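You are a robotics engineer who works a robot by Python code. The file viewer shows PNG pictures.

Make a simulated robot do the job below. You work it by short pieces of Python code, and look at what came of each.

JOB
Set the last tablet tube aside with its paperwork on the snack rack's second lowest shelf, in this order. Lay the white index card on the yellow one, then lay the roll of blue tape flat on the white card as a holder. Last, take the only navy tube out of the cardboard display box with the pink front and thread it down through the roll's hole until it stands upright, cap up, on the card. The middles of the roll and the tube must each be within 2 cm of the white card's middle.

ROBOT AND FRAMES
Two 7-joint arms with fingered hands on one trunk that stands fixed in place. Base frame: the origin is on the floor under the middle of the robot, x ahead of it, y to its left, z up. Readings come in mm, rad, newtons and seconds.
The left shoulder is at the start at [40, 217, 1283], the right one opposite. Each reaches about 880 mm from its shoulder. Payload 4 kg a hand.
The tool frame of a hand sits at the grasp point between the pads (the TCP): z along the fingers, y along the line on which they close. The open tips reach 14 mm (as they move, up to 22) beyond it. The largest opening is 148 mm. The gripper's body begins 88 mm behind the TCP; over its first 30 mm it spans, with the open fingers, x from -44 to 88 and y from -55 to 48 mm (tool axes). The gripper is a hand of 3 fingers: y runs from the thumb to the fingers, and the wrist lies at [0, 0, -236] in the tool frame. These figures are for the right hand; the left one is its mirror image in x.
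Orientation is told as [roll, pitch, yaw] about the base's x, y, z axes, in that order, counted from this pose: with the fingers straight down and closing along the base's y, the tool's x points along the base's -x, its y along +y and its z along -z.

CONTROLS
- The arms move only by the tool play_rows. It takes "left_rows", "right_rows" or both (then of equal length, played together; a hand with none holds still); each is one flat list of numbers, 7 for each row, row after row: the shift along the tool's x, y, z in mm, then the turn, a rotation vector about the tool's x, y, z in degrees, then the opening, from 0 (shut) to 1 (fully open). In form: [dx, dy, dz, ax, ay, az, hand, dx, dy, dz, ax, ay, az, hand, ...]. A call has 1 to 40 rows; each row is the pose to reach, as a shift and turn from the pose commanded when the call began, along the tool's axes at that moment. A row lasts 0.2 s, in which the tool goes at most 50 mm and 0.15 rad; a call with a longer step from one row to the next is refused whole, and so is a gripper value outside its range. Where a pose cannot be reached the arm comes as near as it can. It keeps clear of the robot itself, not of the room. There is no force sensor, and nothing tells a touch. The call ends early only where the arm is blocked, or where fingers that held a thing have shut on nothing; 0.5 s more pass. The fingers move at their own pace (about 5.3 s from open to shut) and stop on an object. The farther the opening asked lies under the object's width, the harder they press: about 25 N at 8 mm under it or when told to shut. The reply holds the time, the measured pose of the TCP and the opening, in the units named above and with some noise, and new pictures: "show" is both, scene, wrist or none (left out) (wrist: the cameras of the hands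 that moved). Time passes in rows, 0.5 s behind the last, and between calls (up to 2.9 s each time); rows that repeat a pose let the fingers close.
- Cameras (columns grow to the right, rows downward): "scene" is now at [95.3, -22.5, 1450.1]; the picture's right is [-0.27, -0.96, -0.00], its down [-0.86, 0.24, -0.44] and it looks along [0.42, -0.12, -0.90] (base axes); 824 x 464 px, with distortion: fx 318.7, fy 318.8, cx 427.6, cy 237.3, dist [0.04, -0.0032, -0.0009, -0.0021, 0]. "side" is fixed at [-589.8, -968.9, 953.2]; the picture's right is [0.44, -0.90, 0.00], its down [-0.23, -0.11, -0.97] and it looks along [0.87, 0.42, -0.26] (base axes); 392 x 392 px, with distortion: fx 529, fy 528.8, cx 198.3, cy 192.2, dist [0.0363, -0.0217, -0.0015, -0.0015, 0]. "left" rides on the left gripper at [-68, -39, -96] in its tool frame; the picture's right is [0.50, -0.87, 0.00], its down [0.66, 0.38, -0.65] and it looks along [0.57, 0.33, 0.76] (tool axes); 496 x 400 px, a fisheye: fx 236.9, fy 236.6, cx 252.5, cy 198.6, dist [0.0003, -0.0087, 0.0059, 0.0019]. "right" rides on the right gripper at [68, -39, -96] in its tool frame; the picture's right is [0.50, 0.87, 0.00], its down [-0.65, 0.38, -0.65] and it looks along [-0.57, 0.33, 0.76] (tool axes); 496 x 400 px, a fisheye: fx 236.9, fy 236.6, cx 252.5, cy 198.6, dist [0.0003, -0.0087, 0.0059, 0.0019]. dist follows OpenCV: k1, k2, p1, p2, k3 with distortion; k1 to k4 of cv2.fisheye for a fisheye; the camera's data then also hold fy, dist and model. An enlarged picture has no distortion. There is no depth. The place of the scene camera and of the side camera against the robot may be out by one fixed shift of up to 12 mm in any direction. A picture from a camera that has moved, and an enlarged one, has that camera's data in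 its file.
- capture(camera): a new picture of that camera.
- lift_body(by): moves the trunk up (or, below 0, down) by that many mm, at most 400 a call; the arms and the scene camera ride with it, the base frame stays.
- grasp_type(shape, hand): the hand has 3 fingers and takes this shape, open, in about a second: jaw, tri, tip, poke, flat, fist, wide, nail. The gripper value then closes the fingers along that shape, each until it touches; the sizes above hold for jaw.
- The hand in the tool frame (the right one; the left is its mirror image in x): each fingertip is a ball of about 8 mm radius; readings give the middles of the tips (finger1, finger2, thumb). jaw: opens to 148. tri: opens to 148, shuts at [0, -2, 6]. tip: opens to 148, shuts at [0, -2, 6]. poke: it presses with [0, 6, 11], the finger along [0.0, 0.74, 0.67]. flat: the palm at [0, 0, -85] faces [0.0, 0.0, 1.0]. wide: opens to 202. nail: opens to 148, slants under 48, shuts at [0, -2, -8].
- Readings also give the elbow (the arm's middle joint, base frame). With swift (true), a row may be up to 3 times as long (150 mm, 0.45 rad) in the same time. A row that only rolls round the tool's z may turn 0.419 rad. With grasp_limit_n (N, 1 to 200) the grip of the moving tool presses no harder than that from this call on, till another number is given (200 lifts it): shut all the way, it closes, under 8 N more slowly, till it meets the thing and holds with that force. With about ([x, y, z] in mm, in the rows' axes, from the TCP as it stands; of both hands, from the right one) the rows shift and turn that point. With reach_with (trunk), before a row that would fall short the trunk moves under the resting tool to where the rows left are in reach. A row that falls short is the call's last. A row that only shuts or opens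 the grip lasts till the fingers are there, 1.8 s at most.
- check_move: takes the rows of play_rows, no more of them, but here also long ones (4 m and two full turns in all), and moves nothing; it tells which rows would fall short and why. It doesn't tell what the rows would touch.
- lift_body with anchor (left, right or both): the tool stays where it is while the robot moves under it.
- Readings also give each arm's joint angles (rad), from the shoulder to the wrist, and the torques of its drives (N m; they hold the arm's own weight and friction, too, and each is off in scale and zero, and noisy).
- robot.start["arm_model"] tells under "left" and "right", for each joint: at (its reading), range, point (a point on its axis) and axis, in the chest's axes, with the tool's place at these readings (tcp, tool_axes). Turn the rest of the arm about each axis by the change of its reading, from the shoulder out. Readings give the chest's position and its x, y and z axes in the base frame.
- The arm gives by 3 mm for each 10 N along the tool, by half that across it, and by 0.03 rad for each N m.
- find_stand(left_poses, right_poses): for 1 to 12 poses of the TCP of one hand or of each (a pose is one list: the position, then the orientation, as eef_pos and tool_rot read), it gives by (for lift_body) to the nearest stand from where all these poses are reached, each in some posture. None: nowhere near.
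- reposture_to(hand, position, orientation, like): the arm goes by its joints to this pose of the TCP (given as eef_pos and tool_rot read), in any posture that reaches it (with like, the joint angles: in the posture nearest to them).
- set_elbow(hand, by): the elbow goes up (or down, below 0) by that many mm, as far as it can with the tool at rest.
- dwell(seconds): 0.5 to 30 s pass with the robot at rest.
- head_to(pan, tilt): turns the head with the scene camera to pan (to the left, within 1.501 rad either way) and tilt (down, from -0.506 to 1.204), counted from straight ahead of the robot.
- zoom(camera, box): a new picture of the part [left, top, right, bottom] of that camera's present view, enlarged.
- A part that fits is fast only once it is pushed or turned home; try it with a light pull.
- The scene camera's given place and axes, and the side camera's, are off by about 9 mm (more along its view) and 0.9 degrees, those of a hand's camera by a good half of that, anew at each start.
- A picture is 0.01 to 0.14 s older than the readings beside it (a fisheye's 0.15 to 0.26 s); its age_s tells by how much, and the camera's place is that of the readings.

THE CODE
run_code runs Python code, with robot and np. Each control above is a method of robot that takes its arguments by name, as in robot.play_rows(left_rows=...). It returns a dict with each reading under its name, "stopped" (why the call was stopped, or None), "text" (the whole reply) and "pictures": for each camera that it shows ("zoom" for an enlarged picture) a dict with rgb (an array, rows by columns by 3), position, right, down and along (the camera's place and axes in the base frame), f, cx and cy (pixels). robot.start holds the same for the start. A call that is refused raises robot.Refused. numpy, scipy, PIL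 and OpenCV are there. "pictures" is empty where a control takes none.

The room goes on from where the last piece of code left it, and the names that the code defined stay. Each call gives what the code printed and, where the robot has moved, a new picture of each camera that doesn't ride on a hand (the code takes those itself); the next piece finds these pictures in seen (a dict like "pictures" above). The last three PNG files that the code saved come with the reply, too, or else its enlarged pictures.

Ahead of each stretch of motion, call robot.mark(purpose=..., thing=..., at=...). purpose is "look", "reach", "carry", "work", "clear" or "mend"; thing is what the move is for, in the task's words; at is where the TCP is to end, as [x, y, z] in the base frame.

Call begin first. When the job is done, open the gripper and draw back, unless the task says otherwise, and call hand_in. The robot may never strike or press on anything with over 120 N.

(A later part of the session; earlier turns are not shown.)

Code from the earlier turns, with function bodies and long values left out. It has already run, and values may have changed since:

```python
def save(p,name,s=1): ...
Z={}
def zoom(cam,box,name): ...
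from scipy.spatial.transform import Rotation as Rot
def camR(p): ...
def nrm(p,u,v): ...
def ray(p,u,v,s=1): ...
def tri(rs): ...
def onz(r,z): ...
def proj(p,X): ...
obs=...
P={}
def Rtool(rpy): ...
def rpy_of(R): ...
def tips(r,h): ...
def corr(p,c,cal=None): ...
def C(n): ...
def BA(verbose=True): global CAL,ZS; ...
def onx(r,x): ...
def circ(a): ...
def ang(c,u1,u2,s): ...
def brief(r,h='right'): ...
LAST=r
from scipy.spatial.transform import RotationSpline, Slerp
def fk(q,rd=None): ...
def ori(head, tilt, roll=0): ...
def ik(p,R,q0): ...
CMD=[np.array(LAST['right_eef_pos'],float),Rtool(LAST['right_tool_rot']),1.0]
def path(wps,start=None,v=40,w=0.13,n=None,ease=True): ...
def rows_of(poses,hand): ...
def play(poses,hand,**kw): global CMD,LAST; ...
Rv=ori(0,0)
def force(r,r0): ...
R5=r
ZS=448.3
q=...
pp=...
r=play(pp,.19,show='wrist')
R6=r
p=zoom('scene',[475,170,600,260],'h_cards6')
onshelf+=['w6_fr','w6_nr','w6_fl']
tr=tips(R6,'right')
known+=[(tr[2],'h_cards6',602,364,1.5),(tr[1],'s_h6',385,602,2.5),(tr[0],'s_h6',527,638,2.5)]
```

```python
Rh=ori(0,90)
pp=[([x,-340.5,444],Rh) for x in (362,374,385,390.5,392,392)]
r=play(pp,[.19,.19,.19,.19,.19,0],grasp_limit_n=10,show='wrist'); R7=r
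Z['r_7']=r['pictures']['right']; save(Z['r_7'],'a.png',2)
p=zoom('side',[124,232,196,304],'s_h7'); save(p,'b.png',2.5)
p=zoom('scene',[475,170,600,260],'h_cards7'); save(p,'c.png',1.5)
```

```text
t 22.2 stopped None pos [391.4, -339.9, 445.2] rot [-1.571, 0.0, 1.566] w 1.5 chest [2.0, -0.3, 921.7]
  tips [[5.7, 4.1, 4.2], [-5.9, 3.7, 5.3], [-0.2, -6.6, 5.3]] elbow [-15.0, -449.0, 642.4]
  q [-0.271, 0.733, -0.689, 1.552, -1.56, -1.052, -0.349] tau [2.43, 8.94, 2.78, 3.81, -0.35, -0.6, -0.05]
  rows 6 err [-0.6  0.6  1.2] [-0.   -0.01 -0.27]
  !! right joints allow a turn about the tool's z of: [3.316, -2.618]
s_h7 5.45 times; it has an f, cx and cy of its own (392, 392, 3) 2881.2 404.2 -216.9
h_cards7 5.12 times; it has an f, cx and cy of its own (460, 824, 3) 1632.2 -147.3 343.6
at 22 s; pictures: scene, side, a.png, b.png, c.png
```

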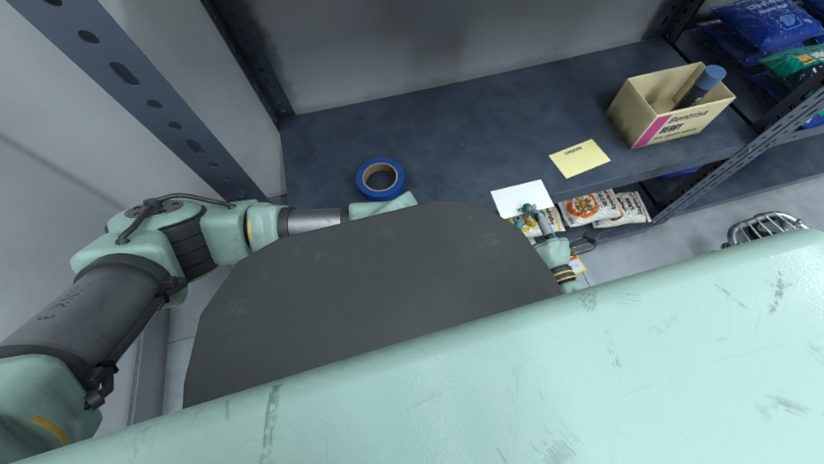

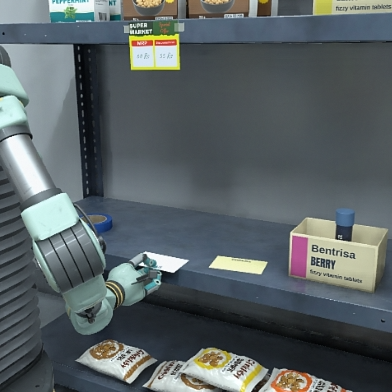

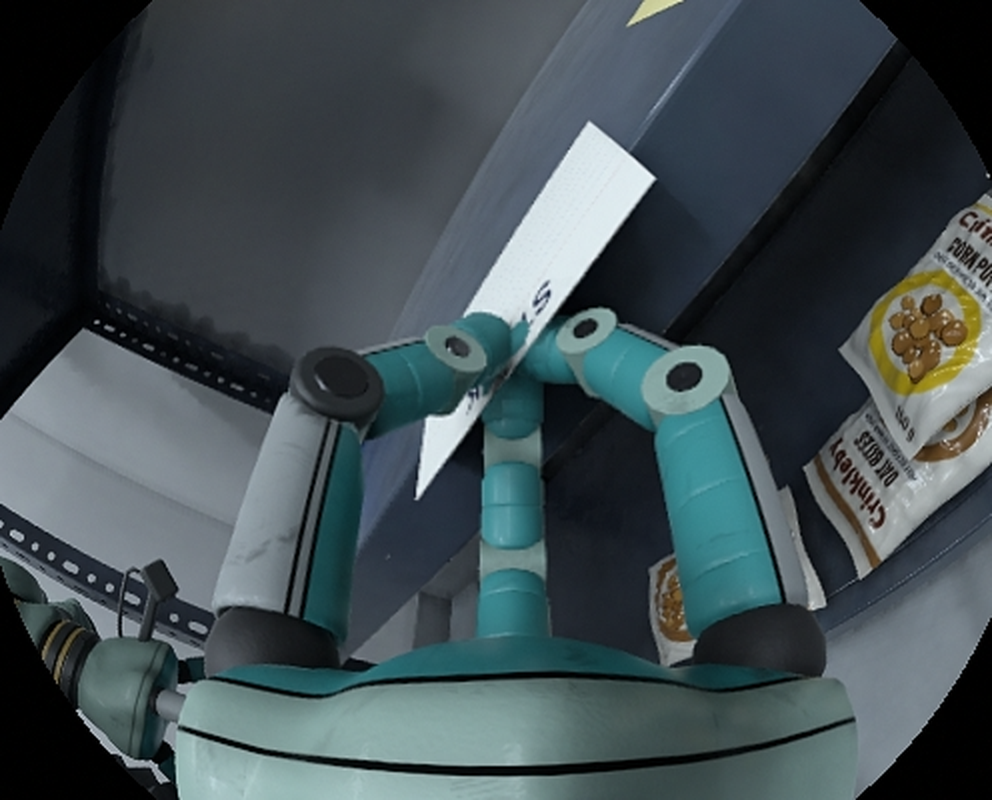

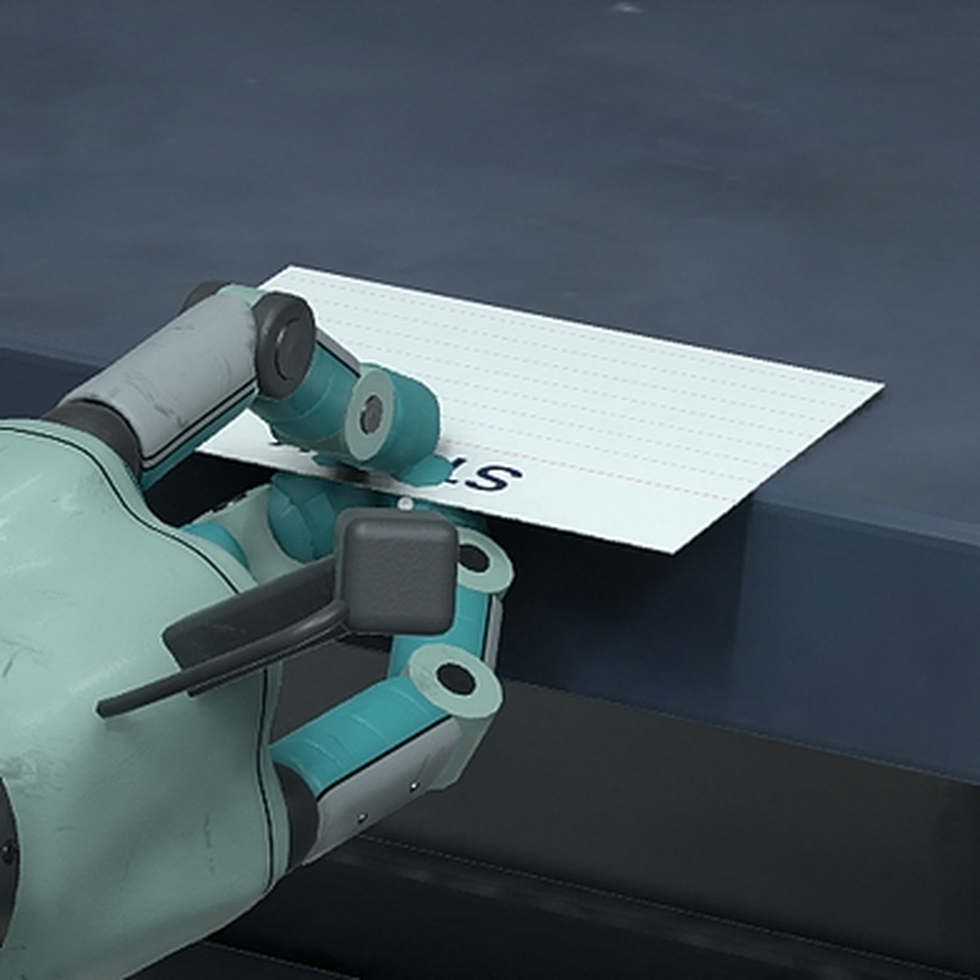

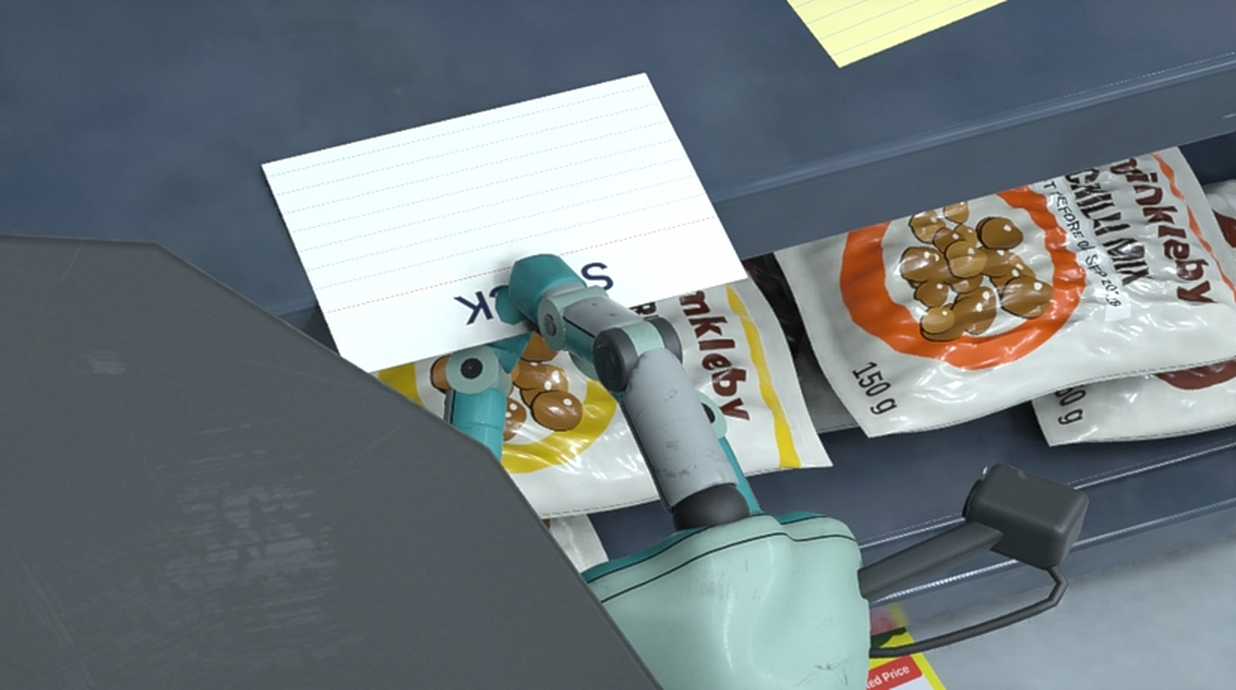

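```python
def intool(X,r): return (np.array(X)-np.array(r['right_eef_pos']))@Rtool(r['right_tool_rot'])
for o in [[('r_7',589,121,2),('s_h7',886,384,2.5),('h_cards7',646,72,1.5)],[('r_7',656,178,2),('s_h7',673,554,2.5),('h_cards7',748,279,1.5)],[('s_h7',290,265,2.5),('h_cards7',261,164,1.5)]]:
    X,e=tri([ray(C(n),a,b,s) for n,a,b,s in o]); print(X,intool(X,R7),np.array(e))
YC=np.mean([P[k] for k in ['y_fl','y_fr','y_nl','y_nr']],0); YF=(P['y_fl']+P['y_fr'])/2
hd=8.2; U=np.array([np.cos(np.radians(hd)),np.sin(np.radians(hd)),0]); print(YC,YF)
ZS=447.5
Rl=ori(hd,45)
FE=YF-2*U; FE[2]=ZS
hov=FE+[0,0,12]-Rl@np.array([.5,-2.5,70.6]); print(hov)
pp=[([392,-340.5,449],Rh),([391,-341,462],Rh)]
pp+=path([([398,-365,505],ori(1,78)),([455,-485,528],ori(6.5,52)),(hov,Rl)],start=[np.array(pp[-1][0],float),Rh],v=30,w=.1)
print(robot.check_move(right_rows=rows_of(pp,0)[0])['text'])
q=np.array(LAST['right_joint angles'])
for p_,R_ in pp:
    q,e=ik(np.array(p_),R_,q); print(np.array(p_),q,'far edge',np.array(p_)+R_@[0,-2.5,70.6],fk(q)[2][3].round())
```

```text
[ 460.45 -405.29  448.44] [65.06 -3.23 69.37] [0.65 0.56 0.31]
[ 383.81 -404.41  445.68] [64.55 -0.48 -7.28] [0.62 0.52 0.2 ]
[ 461.86 -277.81  449.13] [-62.43  -3.92  70.16] [0.05 0.05]
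[ 492.82 -522.4   447.23] [ 530.21 -517.23  447.31]
[ 477.   -524.39  507.65]
every row is in reach
right fingertips at the last pose, as now bent (base frame): [[477.0, -530.0, 504.0], [476.0, -518.0, 503.0], [485.0, -523.0, 510.0]]
[ 392.  -340.5  449. ] [-0.26  0.74 -0.69  1.55 -1.56 -1.04 -0.35] far edge [ 462.6 -340.5  451.5] [ -13. -447.  644.]
[ 391 -341  462] [-0.28  0.77 -0.67  1.62 -1.52 -1.03 -0.4 ] far edge [ 461.6 -341.   464.5] [ -17. -454.  651.]
[ 391.36 -343.46  470.12] [-0.3   0.8  -0.66  1.68 -1.46 -0.99 -0.47] far edge [ 462.   -343.34  470.37] [ -19. -463.  660.]
[ 393.18 -350.29  486.8 ] [-0.33  0.88 -0.63  1.8  -1.31 -0.92 -0.62] far edge [ 463.68 -349.83  482.22] [ -20. -484.  681.]
[ 397.09 -362.22  503.08] [-0.34  0.98 -0.62  1.92 -1.1  -0.88 -0.77] far edge [ 466.88 -361.15  492.14] [ -12. -509.  710.]
[ 403.03 -378.32  510.97] [-0.33  1.09 -0.62  1.98 -0.92 -0.84 -0.86] far edge [ 471.51 -376.42  493.7 ] [   2. -530.  739.]
[ 412.83 -400.43  517.5 ] [-0.29  1.2  -0.63  2.   -0.76 -0.77 -0.92] far edge [ 479.35 -397.42  493.9 ] [  19. -549.  773.]
[ 425.13 -426.14  522.68] [-0.22  1.3  -0.65  1.98 -0.63 -0.65 -0.98] far edge [ 489.1  -421.93  492.99] [  37. -562.  806.]
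[ 438.51 -452.94  526.23] [-0.11  1.38 -0.7   1.92 -0.49 -0.5  -1.09] far edge [ 499.47 -447.59  490.95] [  51. -569.  832.]
[ 451.5  -478.28  527.91] [ 0.06  1.42 -0.82  1.84 -0.28 -0.34 -1.3 ] far edge [ 509.25 -472.01  487.69] [  63. -573.  849.]
[ 463.47 -500.72  523.67] [ 0.38  1.44 -1.1   1.74  0.06 -0.22 -1.66] far edge [ 518.03 -493.83  479.32] [  79. -573.  858.]
[ 472.67 -516.92  513.15] [ 0.74  1.42 -1.47  1.64  0.33 -0.14 -1.93] far edge [ 524.9  -509.69  466.14] [  97. -571.  862.]
[ 477.   -524.39  507.65] [ 0.92  1.4  -1.68  1.58  0.43 -0.1  -2.03] far edge [ 528.16 -517.02  459.5 ] [ 109. -569.  865.]
at 22 s; pictures: scene, side
```

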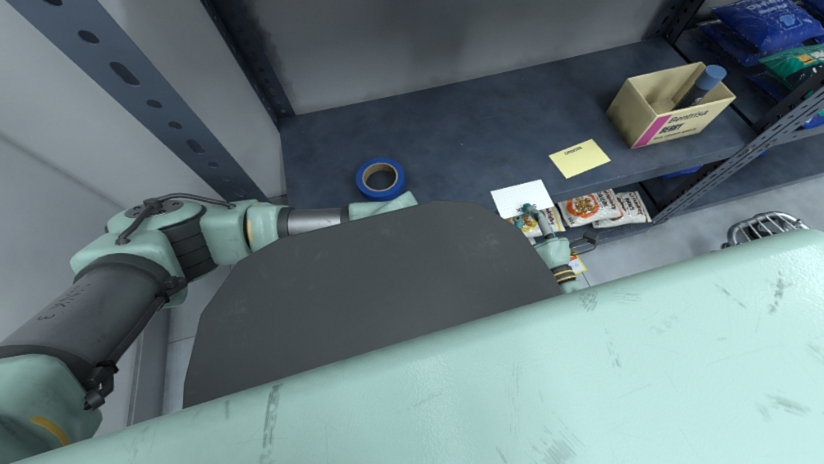

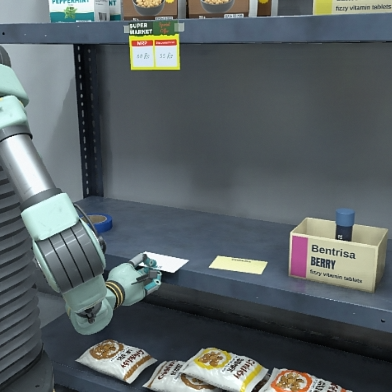

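```python
robot.mark(purpose='carry',thing='white index card',at=[477,-524,496])
r=play(pp,0,show='wrist'); R8=r
Z['r_8']=r['pictures']['right']; save(Z['r_8'],'a.png',2)
p=zoom('side',[195,205,275,285],'s_h8'); save(p,'b.png',2.5)
p=zoom('scene',[535,120,645,195],'h_cards8'); save(p,'c.png',1.5)
```

```text
t 26.0 stopped None pos [476.3, -524.7, 509.5] rot [-0.79, 0.006, 1.713] w 1.6 chest [2.9, -2.4, 920.6]
  tips [[5.7, 4.1, 4.2], [-5.9, 3.7, 5.3], [-0.2, -6.6, 5.3]] elbow [100.2, -574.4, 862.9]
  q [0.721, 1.419, -1.438, 1.627, 0.564, -0.147, -2.176] tau [8.57, 12.24, 5.82, 0.54, -0.15, 0.21, -0.03]
  rows 13 err [-0.7  -0.31  1.85] [-0.3  -0.31 -0.05]
  !! right joints allow a turn about the tool's z of: [6.109, -2.443]
s_h8 4.90 times; it has an f, cx and cy of its own (392, 392, 3) 2591.6 16.0 -62.8
h_cards8 6.16 times; it has an f, cx and cy of its own (460, 824, 3) 1964.3 -577.4 715.6
at 26 s; pictures: scene, side, a.png, b.png, c.png
```

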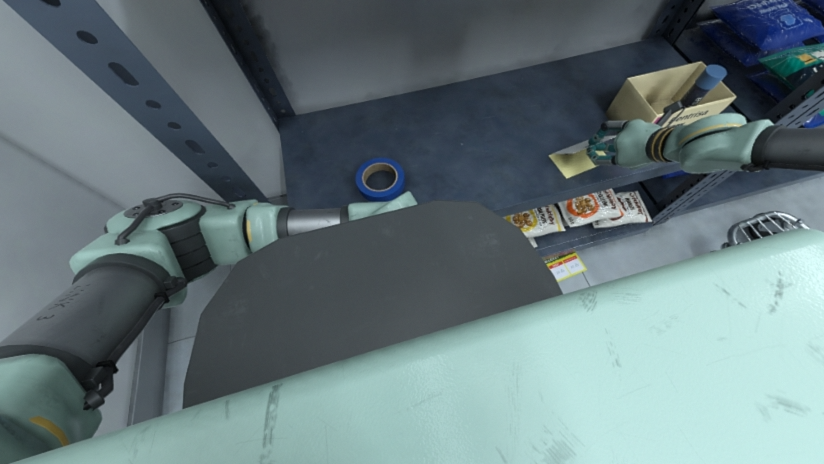

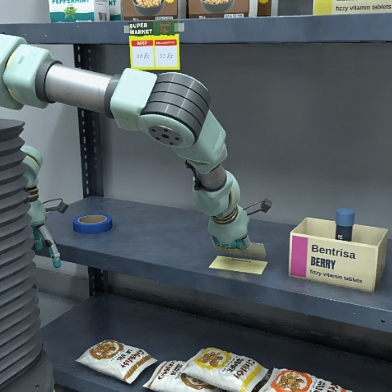

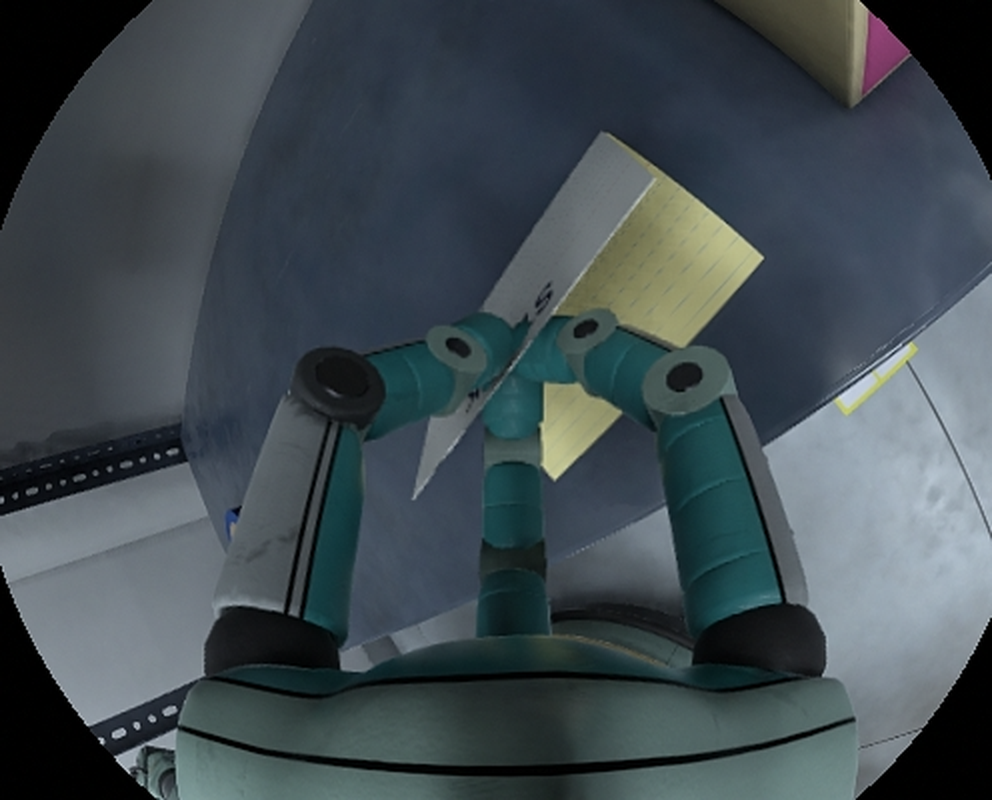

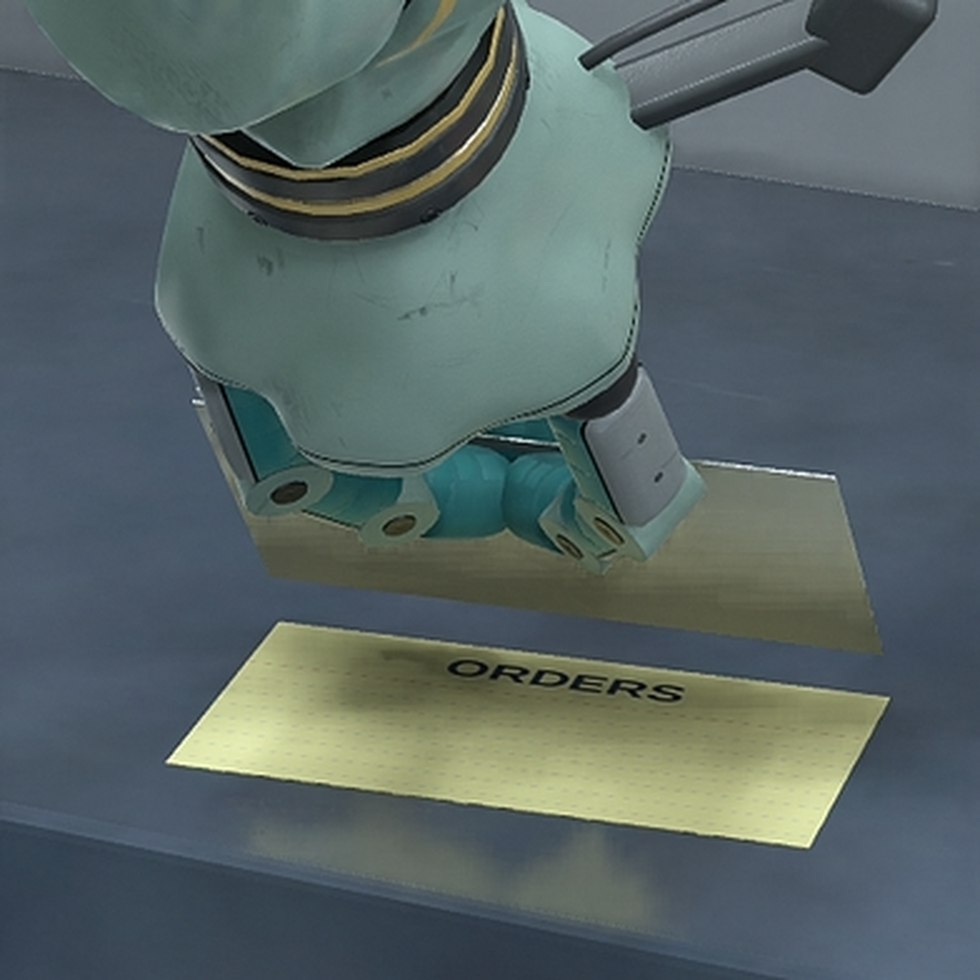

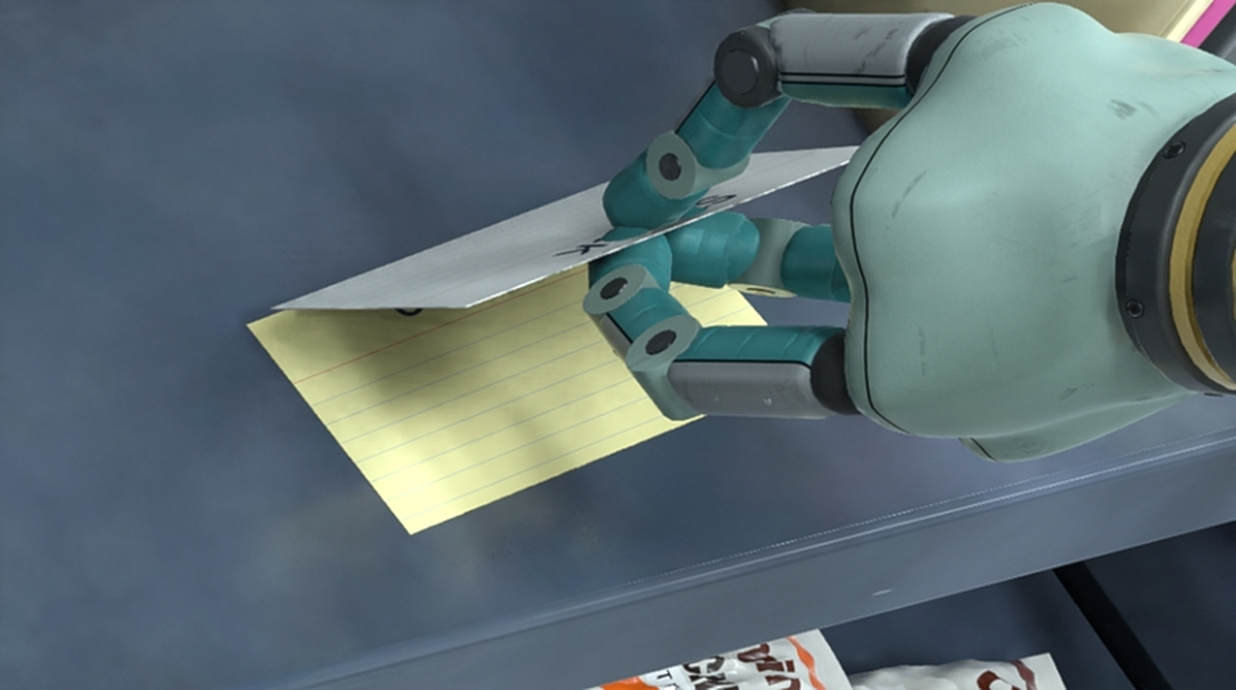

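```python
def T3(o):
    X,e=tri([ray(C(n),a,b,s) for n,a,b,s in o]); return X,np.array(e)
for nm,o in dict(wfr=[('r_8',603,131,2),('s_h8',883,655,2.5)],wfl=[('s_h8',271,577,2.5),('h_cards8',271,308,1.5)],wnr=[('r_8',655,179,2),('s_h8',835,476,2.5)],wnl=[('r_8',413,501,2),('s_h8',192,402,2.5),('h_cards8',466,307,1.5)],
    yfl=[('s_h8',279,622,2.5),('h_cards8',247,325,1.5)],yfr=[('s_h8',890,698,2.5),('r_8',609,133,2)],ynl=[('s_h8',165,764,2.5),('h_cards8',411,535,1.5),('r_8',554,482,2)],ynr=[('s_h8',809,849,2.5),('r_8',764,258,2)]).items():
    X,e=T3(o); print(nm,X,intool(X,R8),e)
print(Rtool(R8['right_tool_rot']))
```

```text
wfr [ 532.12 -580.86  458.87] [63.2   2.95 69.5 ] [0.59 0.59]
wfl [ 516.38 -454.67  458.98] [-63.95   0.7   70.53] [0.19 0.19]
wnr [ 481.52 -587.61  514.79] [63.05 -0.85 -6.12] [0.57 0.57]
wnl [ 464.85 -461.48  514.37] [-64.17  -2.06  -5.39] [0.68 0.45 0.39]
yfl [ 521.13 -454.22  447.22] [-63.78   5.7   82.19] [0.03 0.03]
yfr [ 535.99 -581.    448.3 ] [63.82  7.78 79.65] [0.33 0.33]
ynl [ 445.17 -465.2   446.9 ] [-63.69  59.95  27.89] [0.47 0.62 0.91]
ynr [ 462.82 -591.17  447.12] [63.52 60.6  28.01] [0.51 0.51]
[[ 0.14 -0.7   0.7 ]
 [-0.99 -0.1   0.1 ]
 [ 0.01 -0.71 -0.7 ]]
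at 26 s; pictures: none, as the robot has not moved
```

```python
down=CMD[0]+2.5*U+[0,0,-11]
Fc=down+Rl@np.array([0,1.8,70.])   # far edge, in commanded terms
print(down,Fc)
def relpose(D,e,tilt):
    R=ori(hd,tilt); b=Fc-U*D*np.cos(np.radians(e))+[0,0,D*np.sin(np.radians(e))]
    return b-R@np.array([0,9,6.]),R
DE=[(68,38.7),(73,38.5),(77,37),(78.5,33),(79,27.5),(79.5,21.5),(80,16),(80.5,11.5),(81.5,8.8),(84,8),(88,7.6),(95,7.2)]
for tend in (45,38):
    rel=[relpose(D,e,t) for (D,e),t in zip(DE,np.linspace(45,tend,len(DE)))]
    q=np.array(LAST['right_joint angles'])
    for p_,R_ in [(down,Rl)]+rel:
        q,e=ik(np.array(p_),R_,q); print(np.array(p_),q,fk(q)[2][3].round())
    print(robot.check_move(right_rows=rows_of([(down,Rl)]+rel,0)[0])['text'])
```

```text
[ 479.47 -524.04  496.65] [ 527.21 -517.16  445.88]
[ 479.47 -524.04  496.65] [ 0.76  1.38 -1.49  1.56  0.59 -0.12 -2.21] [ 108. -569.  851.]
[ 476.78 -524.43  499.01] [ 0.75  1.39 -1.49  1.58  0.58 -0.12 -2.2 ] [ 106. -570.  853.]
[ 472.76 -525.01  501.93] [ 0.73  1.4  -1.47  1.59  0.57 -0.12 -2.19] [ 102. -572.  856.]
[ 468.44 -525.63  502.83] [ 0.7   1.41 -1.44  1.6   0.55 -0.12 -2.17] [  98. -573.  857.]
[ 464.14 -526.25  499.24] [ 0.63  1.41 -1.38  1.6   0.5  -0.12 -2.14] [  95. -573.  855.]
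[ 459.95 -526.85  492.97] [ 0.55  1.41 -1.3   1.6   0.45 -0.11 -2.11] [  92. -572.  850.]
[ 456.09 -527.41  485.63] [ 0.47  1.4  -1.23  1.59  0.4  -0.1  -2.08] [  89. -571.  844.]
[ 453.19 -527.83  478.54] [ 0.41  1.38 -1.17  1.57  0.37 -0.09 -2.07] [  87. -570.  838.]
[ 451.23 -528.11  472.54] [ 0.36  1.37 -1.13  1.56  0.35 -0.09 -2.06] [  86. -569.  833.]
[ 449.59 -528.34  468.96] [ 0.34  1.36 -1.11  1.55  0.34 -0.08 -2.06] [  85. -569.  830.]
[ 446.97 -528.72  468.18] [ 0.3   1.37 -1.07  1.56  0.33 -0.08 -2.05] [  82. -569.  830.]
[ 442.97 -529.3   468.13] [ 0.26  1.37 -1.03  1.56  0.31 -0.08 -2.04] [  79. -569.  830.]
[ 436.02 -530.3   468.4 ] [ 0.17  1.38 -0.95  1.58  0.28 -0.08 -2.03] [  72. -570.  831.]
every row is in reach
right fingertips at the last pose, as now bent (base frame): [[436.0, -536.0, 464.0], [435.0, -524.0, 464.0], [444.0, -529.0, 471.0]]
[ 479.47 -524.04  496.65] [ 0.76  1.38 -1.49  1.56  0.59 -0.12 -2.21] [ 108. -569.  851.]
[ 476.78 -524.43  499.01] [ 0.75  1.39 -1.49  1.58  0.58 -0.12 -2.2 ] [ 106. -570.  853.]
[ 472.88 -524.99  501.91] [ 0.79  1.4  -1.53  1.59  0.62 -0.13 -2.23] [ 104. -572.  858.]
[ 468.67 -525.59  502.78] [ 0.83  1.41 -1.57  1.6   0.65 -0.13 -2.25] [ 103. -572.  862.]
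[ 464.49 -526.2   499.17] [ 0.83  1.41 -1.58  1.61  0.66 -0.13 -2.26] [ 102. -573.  862.]
[ 460.41 -526.78  492.86] [ 0.81  1.41 -1.58  1.6   0.65 -0.13 -2.25] [ 103. -572.  860.]
[ 456.67 -527.32  485.49] [ 0.8   1.4  -1.58  1.59  0.65 -0.13 -2.25] [ 104. -572.  857.]
[ 453.89 -527.73  478.38] [ 0.79  1.39 -1.58  1.58  0.64 -0.12 -2.25] [ 105. -571.  855.]
[ 452.04 -527.99  472.34] [ 0.8   1.38 -1.6   1.56  0.65 -0.12 -2.26] [ 107. -570.  853.]
[ 450.51 -528.21  468.73] [ 0.82  1.38 -1.63  1.56  0.67 -0.12 -2.27] [ 110. -569.  852.]
[ 448.01 -528.57  467.92] [ 0.85  1.38 -1.67  1.56  0.7  -0.13 -2.29] [ 110. -570.  854.]
[ 444.12 -529.13  467.83] [ 0.88  1.39 -1.7   1.57  0.73 -0.13 -2.31] [ 110. -570.  857.]
[ 437.28 -530.12  468.06] [ 0.89  1.4  -1.72  1.58  0.74 -0.14 -2.32] [ 106. -572.  860.]
every row is in reach
right fingertips at the last pose, as now bent (base frame): [[437.0, -536.0, 464.0], [436.0, -524.0, 463.0], [446.0, -529.0, 469.0]]
at 26 s; pictures: scene, side
```

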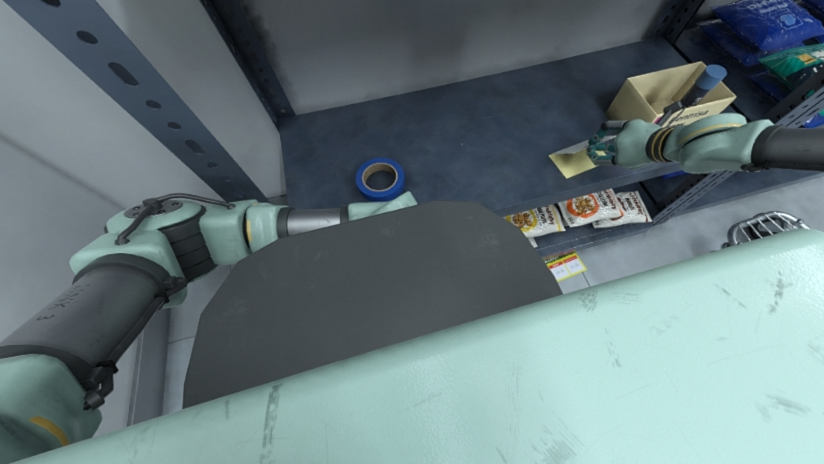

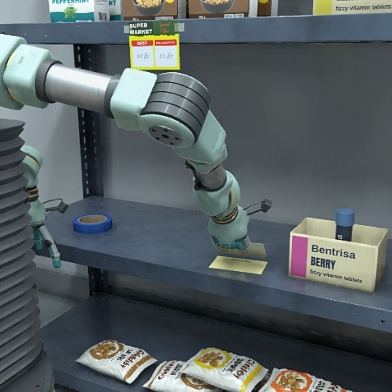

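```python
pp=[(CMD[0]+(down-CMD[0])*t,Rl) for t in (.45,.8,1,1,1)]+rel[:5]
r=play(pp,[0,0,0,0,.135]+[.135]*5,show='wrist'); R9=r
Z['r_9']=r['pictures']['right']; save(Z['r_9'],'a.png',2)
p=zoom('side',[195,205,275,285],'s_h9'); save(p,'b.png',2.5)
p=zoom('scene',[535,120,645,195],'h_cards9'); save(p,'c.png',1.5)
```

```text
t 29.3 stopped None pos [459.3, -526.7, 495.4] rot [-0.745, 0.001, 1.716] w 19.4 chest [2.9, -2.5, 920.6]
  tips [[15.5, 8.6, 5.6], [-15.1, 9.7, 7.3], [-0.2, -18.4, 6.2]] elbow [96.9, -572.2, 864.7]
  q [0.75, 1.426, -1.511, 1.627, 0.595, -0.145, -2.203] tau [8.23, 11.81, 5.8, -0.09, -0.15, 0.37, -0.02]
  rows 10 err [-1.11  0.08  2.54] [-0.02 -0.24  0.12]
  !! right joints allow a turn about the tool's z of: [6.109, -2.443]
s_h9 4.90 times; it has an f, cx and cy of its own (392, 392, 3) 2591.6 16.0 -62.8
h_cards9 6.16 times; it has an f, cx and cy of its own (460, 824, 3) 1964.3 -577.4 715.6
at 29 s; pictures: scene, side, a.png, b.png, c.png
```

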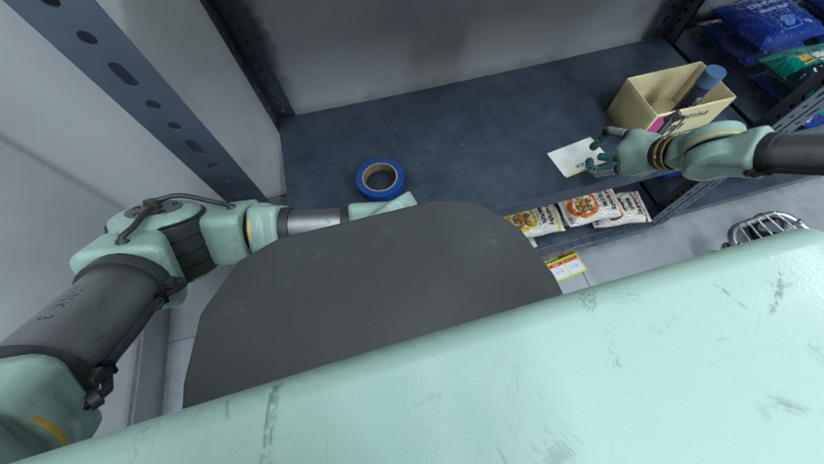

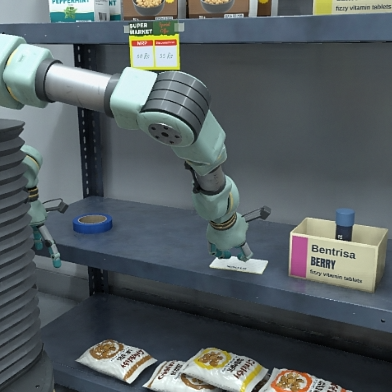

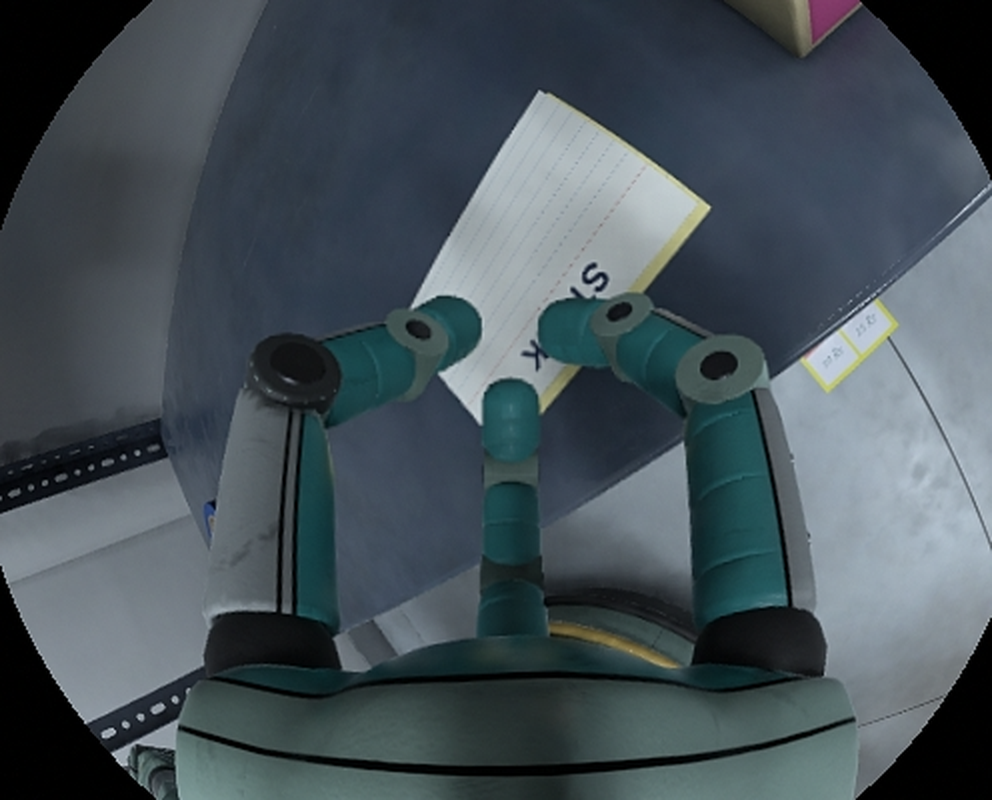

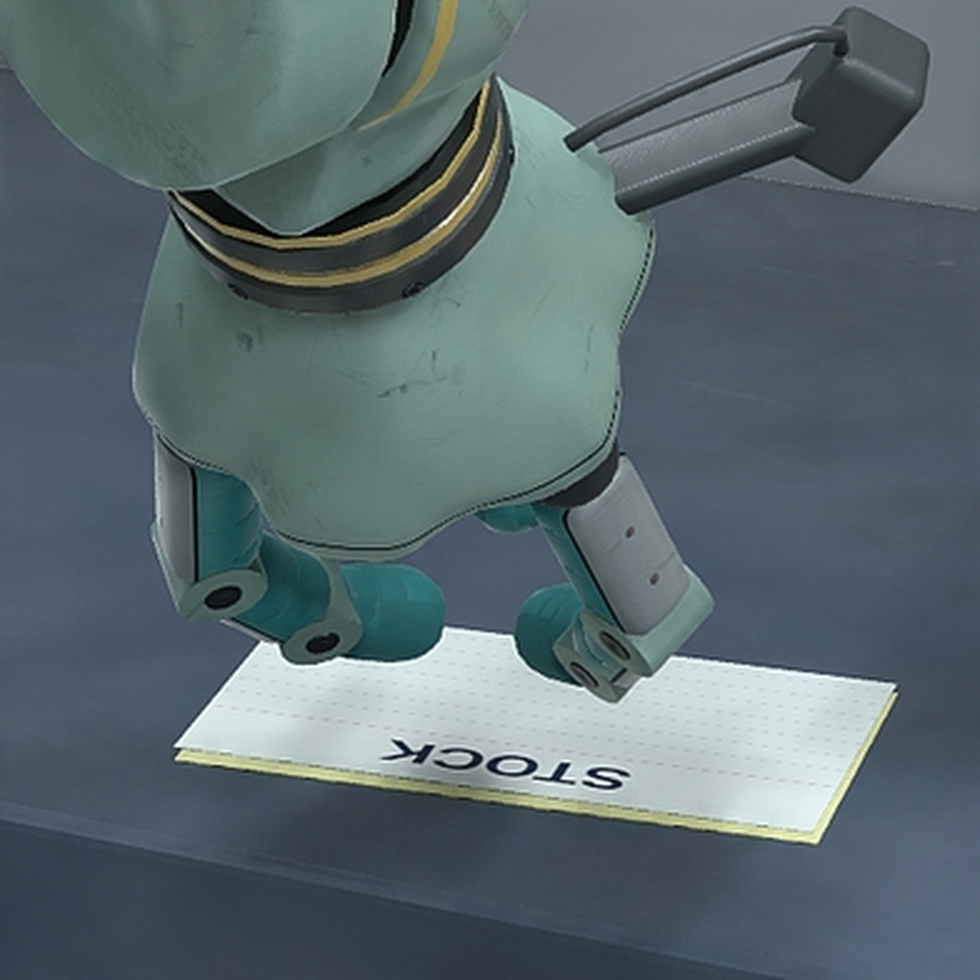

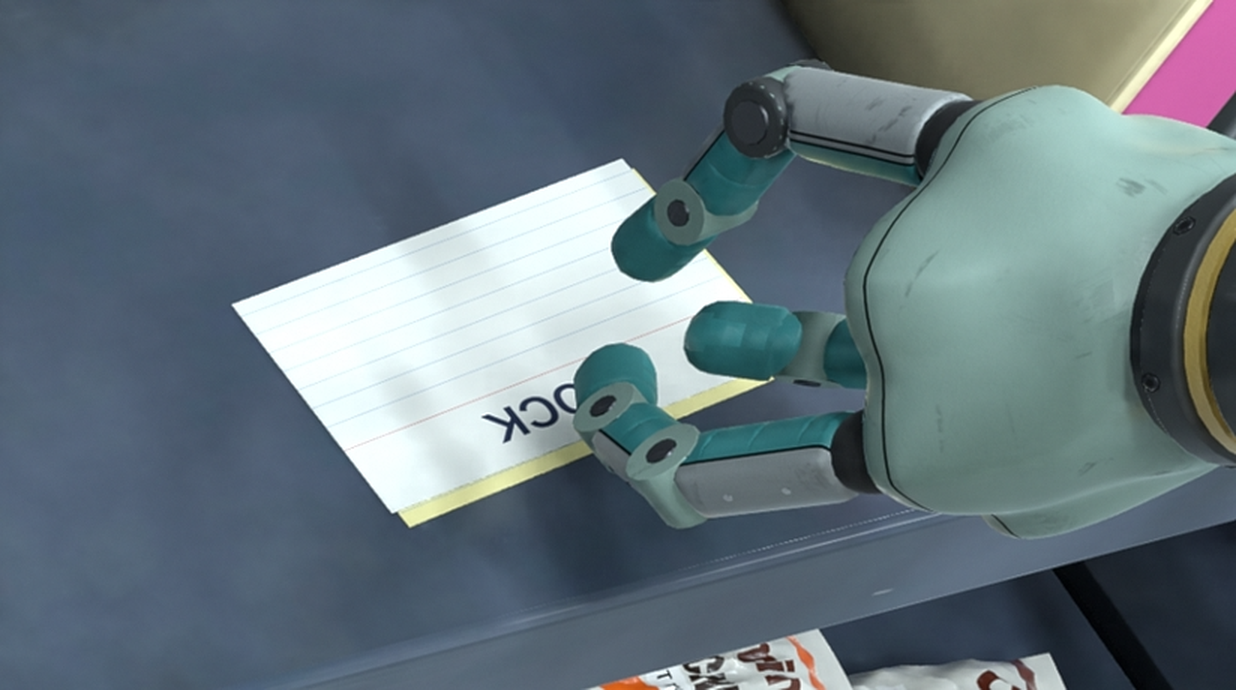

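```python
W={}
for nm,o in dict(fr=[('r_9',539,90,2),('s_h9',897,684,2.5),('h_cards9',622,158,1.5)],nr=[('r_9',699,203,2),('s_h9',813,833,2.5)],nl=[('s_h9',172,748,2.5),('h_cards9',393,515,1.5)],fl=[('h_cards9',231,304,1.5)]).items():
    a=np.array([onz(ray(C(n),u,v,s),448) for n,u,v,s in o]); W[nm]=a.mean(0); print(nm,a.ravel())
WC=np.mean(list(W.values()),0); print(WC,P['t_c'])
TC=P['t_c'].copy()
Rt=ori(8,0)
pp=path([([468,-490,520],ori(8,37)),([520,-280,545],ori(8,15)),([555,-70,530],ori(8,1)),([TC[0],TC[1],505],Rt)],n=18)
print(robot.check_move(right_rows=rows_of(pp,.92)[0])['text'])
def sim(pp):
    q=np.array(LAST['right_joint angles'])
    for p_,R_ in pp:
        q,e=ik(np.array(p_,float),R_,q); a=fk(q)[2]; print(np.array(p_).round(),q,'el',a[3].round(),'wr',a[5].round(),round(e,1))
sim(pp)
```

```text
fr [ 543.14 -580.27  448.    543.87 -579.33  448.    545.05 -578.78  448.  ]
nr [ 469.44 -590.56  448.    468.02 -589.49  448.  ]
nl [ 451.13 -463.48  448.    452.25 -462.83  448.  ]
fl [ 528.43 -452.79  448.  ]
[ 498.22 -521.36  448.  ] [559.43 -36.82 472.39]
every row is in reach
right fingertips at the last pose, as now bent (base frame): [[552.0, -53.0, 499.0], [548.0, -23.0, 499.0], [577.0, -34.0, 499.0]]
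[ 462. -518.  501.] [ 0.88  1.42 -1.62  1.64  0.79 -0.2  -2.34] el [ 104. -573.  865.] wr [ 309. -540.  678.] 0.0
[ 466. -499.  516.] [ 0.96  1.42 -1.63  1.72  0.95 -0.37 -2.39] el [ 107. -573.  871.] wr [ 321. -520.  701.] 0.0
[ 472. -472.  525.] [ 1.02  1.39 -1.62  1.79  1.04 -0.55 -2.35] el [ 119. -571.  870.] wr [ 339. -490.  718.] 0.0
[ 480. -442.  531.] [ 1.07  1.34 -1.61  1.84  1.12 -0.73 -2.28] el [ 137. -565.  866.] wr [ 359. -459.  732.] 0.0
[ 488. -412.  536.] [ 1.13  1.27 -1.61  1.86  1.19 -0.89 -2.2 ] el [ 161. -557.  861.] wr [ 379. -427.  744.] 0.0
[ 496. -380.  540.] [ 1.18  1.19 -1.62  1.87  1.27 -1.04 -2.12] el [ 189. -545.  857.] wr [ 400. -394.  754.] 0.0
[ 504. -348.  542.] [ 1.22  1.1  -1.63  1.86  1.35 -1.16 -2.04] el [ 218. -529.  854.] wr [ 420. -360.  762.] 0.0
[ 512. -316.  544.] [ 1.26  1.01 -1.65  1.84  1.42 -1.25 -1.97] el [ 247. -510.  852.] wr [ 440. -326.  768.] 0.0
[ 519. -284.  545.] [ 1.29  0.92 -1.67  1.81  1.49 -1.33 -1.91] el [ 274. -489.  851.] wr [ 457. -293.  772.] 0.0
[ 525. -253.  545.] [ 1.32  0.82 -1.68  1.76  1.56 -1.39 -1.86] el [ 299. -465.  851.] wr [ 474. -260.  775.] 0.0
[ 531. -220.  544.] [ 1.34  0.73 -1.7   1.7   1.62 -1.43 -1.82] el [ 323. -437.  851.] wr [ 490. -226.  776.] 0.0
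[ 537. -187.  543.] [ 1.35  0.63 -1.71  1.63  1.69 -1.47 -1.79] el [ 343. -407.  850.] wr [ 505. -192.  776.] 0.0
[ 542. -155.  540.] [ 1.36  0.53 -1.71  1.55  1.75 -1.5  -1.77] el [ 361. -376.  848.] wr [ 520. -158.  775.] 0.0
[ 547. -123.  537.] [ 1.36  0.43 -1.71  1.45  1.8  -1.53 -1.77] el [ 374. -343.  846.] wr [ 533. -125.  773.] 0.0
[552. -93. 534.] [ 1.36  0.34 -1.71  1.35  1.84 -1.55 -1.77] el [ 384. -311.  842.] wr [544. -94. 769.] 0.0
[556. -65. 528.] [ 1.35  0.25 -1.71  1.25  1.87 -1.56 -1.78] el [ 390. -280.  837.] wr [552. -65. 764.] 0.0
[558. -45. 513.] [ 1.32  0.19 -1.71  1.16  1.86 -1.55 -1.81] el [ 390. -256.  826.] wr [557. -46. 749.] 0.0
[559. -37. 505.] [ 1.3   0.16 -1.71  1.11  1.86 -1.54 -1.83] el [ 390. -244.  820.] wr [559. -37. 741.] 0.0
at 29 s; pictures: scene, side
```

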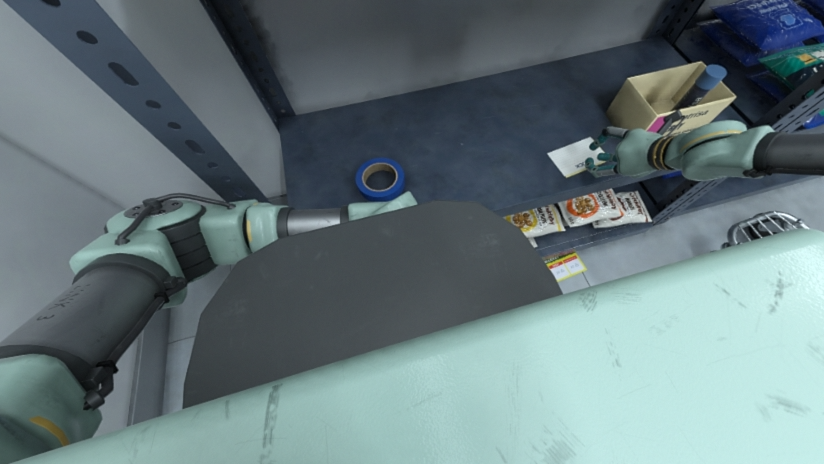

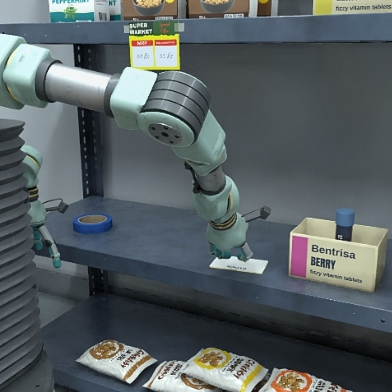

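```python
def jac(q):
    p0,R0_,_=fk(q); J=np.zeros((6,7))
    for i in range(7):
        p1,R1_,_=fk(q+1e-5*np.eye(7)[i]); J[:,i]=np.r_[p1-p0,200*Rot.from_matrix(R1_@R0_.T).as_rotvec()]/1e-5
    return J,p0,R0_
def track(pp,q,wt,start=None,sub=3):
    st=start or CMD; prev=(st[0],st[1]); out=[]; q=np.array(q,float); wt=np.array(wt,float)
    for p_,R_ in pp:
        sl=Slerp([0,1],Rot.from_matrix([prev[1],R_]))
        for t in np.arange(1,sub+1)/sub:
            pt=prev[0]+(np.array(p_)-prev[0])*t; Rt_=sl(t).as_matrix()
            for _ in range(2):
                J,p0,R0_=jac(q); e=np.r_[pt-p0,200*Rot.from_matrix(Rt_@R0_.T).as_rotvec()]
                A=J/wt; q=q+(A.T@np.linalg.solve(A@A.T+np.eye(6),e))/wt
        prev=(np.array(p_,float),R_); out.append((q.copy(),fk(q)[2]))
    return out
# replay of the swing to the pinch, to find weights that match the real arm
sw=[([428,-338.5,465],Rv),([427,-338.5,475],Rv)]
sw+=path([([402,-339,493],ori(0,22)),([358,-340,472],ori(0,58)),([355,-340,444],ori(0,90))],start=[np.array(sw[-1][0],float),Rv],w=.125)
print('real',R6['right_joint angles'])
for wt in ([1]*7,[1.5,1.5,1.5,1.5,1,1,1],[2,2,2,2,1,1,1]):
    print(wt,track(sw,R5['right_joint angles'],wt,start=[np.array([432,-338.5,460]),Rv])[-1][0])
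def boxd(X,lo_,hi_): return np.linalg.norm(np.maximum(0,np.maximum(np.array(lo_)-X,X-np.array(hi_))),axis=-1)
def clear(out):
    d=[]
    for q,a in out:
        seg=np.array([a[3]+(a[5]-a[3])*t for t in np.linspace(0,1,9)])
        d.append([boxd(seg,[408,-414,904],[412,-288,1005]).min(),boxd(seg,[410,-960,958],[860,185,1008]).min()])
    return np.array(d).min(0)
V={'a':[([468,-490,520],ori(8,37)),([520,-280,545],ori(8,15)),([555,-70,530],ori(8,1)),([TC[0],TC[1],505],Rt)],
   'b':[([466,-505,508],ori(8,30)),([495,-400,512],ori(8,5)),([525,-250,512],Rt),([TC[0],TC[1],505],Rt)],
   'c':[([466,-490,510],ori(8,42)),([500,-330,525],ori(8,38)),([545,-110,535],ori(8,22)),([TC[0],TC[1],505],Rt)],
   'd':[([468,-490,510],ori(0,37)),([520,-280,518],ori(-10,15)),([555,-70,512],ori(-10,1)),([TC[0],TC[1],505],ori(-10,0))]}
for k,v in V.items():
    pp=path(v,n=18)
    for wt in ([1]*7,[2,2,2,2,1,1,1]):
        o=track(pp,LAST['right_joint angles'],wt); print(k,wt[0],clear(o),o[-1][0],o[-1][1][3].round(),'q7min',min(a[0][6] for a in o).round(2))
```

```text
real [-0.358, 0.747, -0.684, 1.592, -1.573, -1.121, -0.325]
[1, 1, 1, 1, 1, 1, 1] [-0.35  0.75 -0.69  1.58 -1.57 -1.12 -0.32]
[1.5, 1.5, 1.5, 1.5, 1, 1, 1] [-0.15  0.86 -1.07  1.58 -1.27 -1.39 -0.28]
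[2, 2, 2, 2, 1, 1, 1] [-0.07  0.89 -1.2   1.58 -1.18 -1.48 -0.25]
a 1 [ 60.26 111.43] [ 1.32  0.15 -1.74  1.11  1.88 -1.52 -1.84] [ 391. -243.  825.] q7min -2.37
a 2 [107.59 160.91] [ 1.19  0.16 -1.47  1.11  1.75 -1.73 -1.79] [ 379. -245.  788.] q7min -2.42
b 1 [42.2  92.64] [ 1.42  0.13 -1.95  1.11  1.99 -1.35 -1.89] [ 399. -235.  854.] q7min -2.6
b 2 [112.19 164.87] [ 1.21  0.16 -1.53  1.11  1.77 -1.69 -1.8 ] [ 382. -245.  795.] q7min -2.65
c 1 [124.98 175.5 ] [ 1.18  0.16 -1.45  1.11  1.74 -1.74 -1.79] [ 378. -245.  785.] q7min -2.21
c 2 [138.   185.97] [ 1.15  0.15 -1.38  1.11  1.7  -1.8  -1.78] [ 374. -243.  776.] q7min -2.23
d 1 [105.92 158.81] [ 1.22  0.16 -1.54  1.11  1.78 -1.67 -1.49] [ 383. -245.  798.] q7min -2.19
d 2 [128.45 181.09] [ 1.16  0.15 -1.41  1.11  1.72 -1.78 -1.47] [ 376. -244.  780.] q7min -2.2
at 29 s; pictures: none, as the robot has not moved
```

```python
Rt=ori(-15,0)
pp=path([([468,-490,514],ori(2,39)),([515,-300,528],ori(-10,23)),([555,-75,520],ori(-15,3)),([TC[0],TC[1],502],Rt)],n=18)
o=track(pp,LAST['right_joint angles'],[1]*7); cl=clear(o); print(cl,o[-1][0],o[-1][1][3].round())
t=robot.check_move(right_rows=rows_of(pp,.92)[0])['text']; print(t)
assert cl[0]>110 and 'every row' in t
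robot.mark(purpose='reach',thing='roll of blue tape',at=[559,-37,466])
r=play(pp,.92,show='wrist',grasp_limit_n=15); R10=r
Z['r_10']=r['pictures']['right']; save(Z['r_10'],'a.png',2)
p=zoom('side',[50,165,140,255],'s_h10'); save(p,'b.png',2.5)
p=zoom('scene',[320,120,440,205],'h_10'); save(p,'c.png',1.5)
```

```text
[112.73 165.56] [ 1.19  0.16 -1.48  1.11  1.74 -1.72 -1.4 ] [ 379. -244.  787.]
every row is in reach
right fingertips at the last pose, as now bent (base frame): [[546.0, -49.0, 496.0], [554.0, -20.0, 496.0], [576.0, -41.0, 496.0]]
t 33.8 stopped None pos [559.3, -36.6, 502.2] rot [-0.007, 0.006, 1.307] w 135.7 chest [4.0, 0.2, 919.5]
  tips [[64.7, 37.9, 6.6], [-65.0, 37.8, 6.0], [-0.6, -75.8, 6.1]] elbow [375.9, -246.1, 774.4]
  q [1.145, 0.162, -1.391, 1.145, 1.696, -1.801, -1.353] tau [21.65, 0.39, 5.54, 2.25, 0.04, -0.09, -0.12]
  rows 18 err [-0.13  0.22  0.2 ] [-0.44 -0.3  -0.11]
  !! right joints allow a turn about the tool's z of: [4.363, -1.571]
s_h10 4.36 times; it has an f, cx and cy of its own (392, 392, 3) 2305.5 644.8 118.3
h_10 5.44 times; it has an f, cx and cy of its own (460, 824, 3) 1735.1 668.9 634.3
at 34 s; pictures: scene, side, a.png, b.png, c.png
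```

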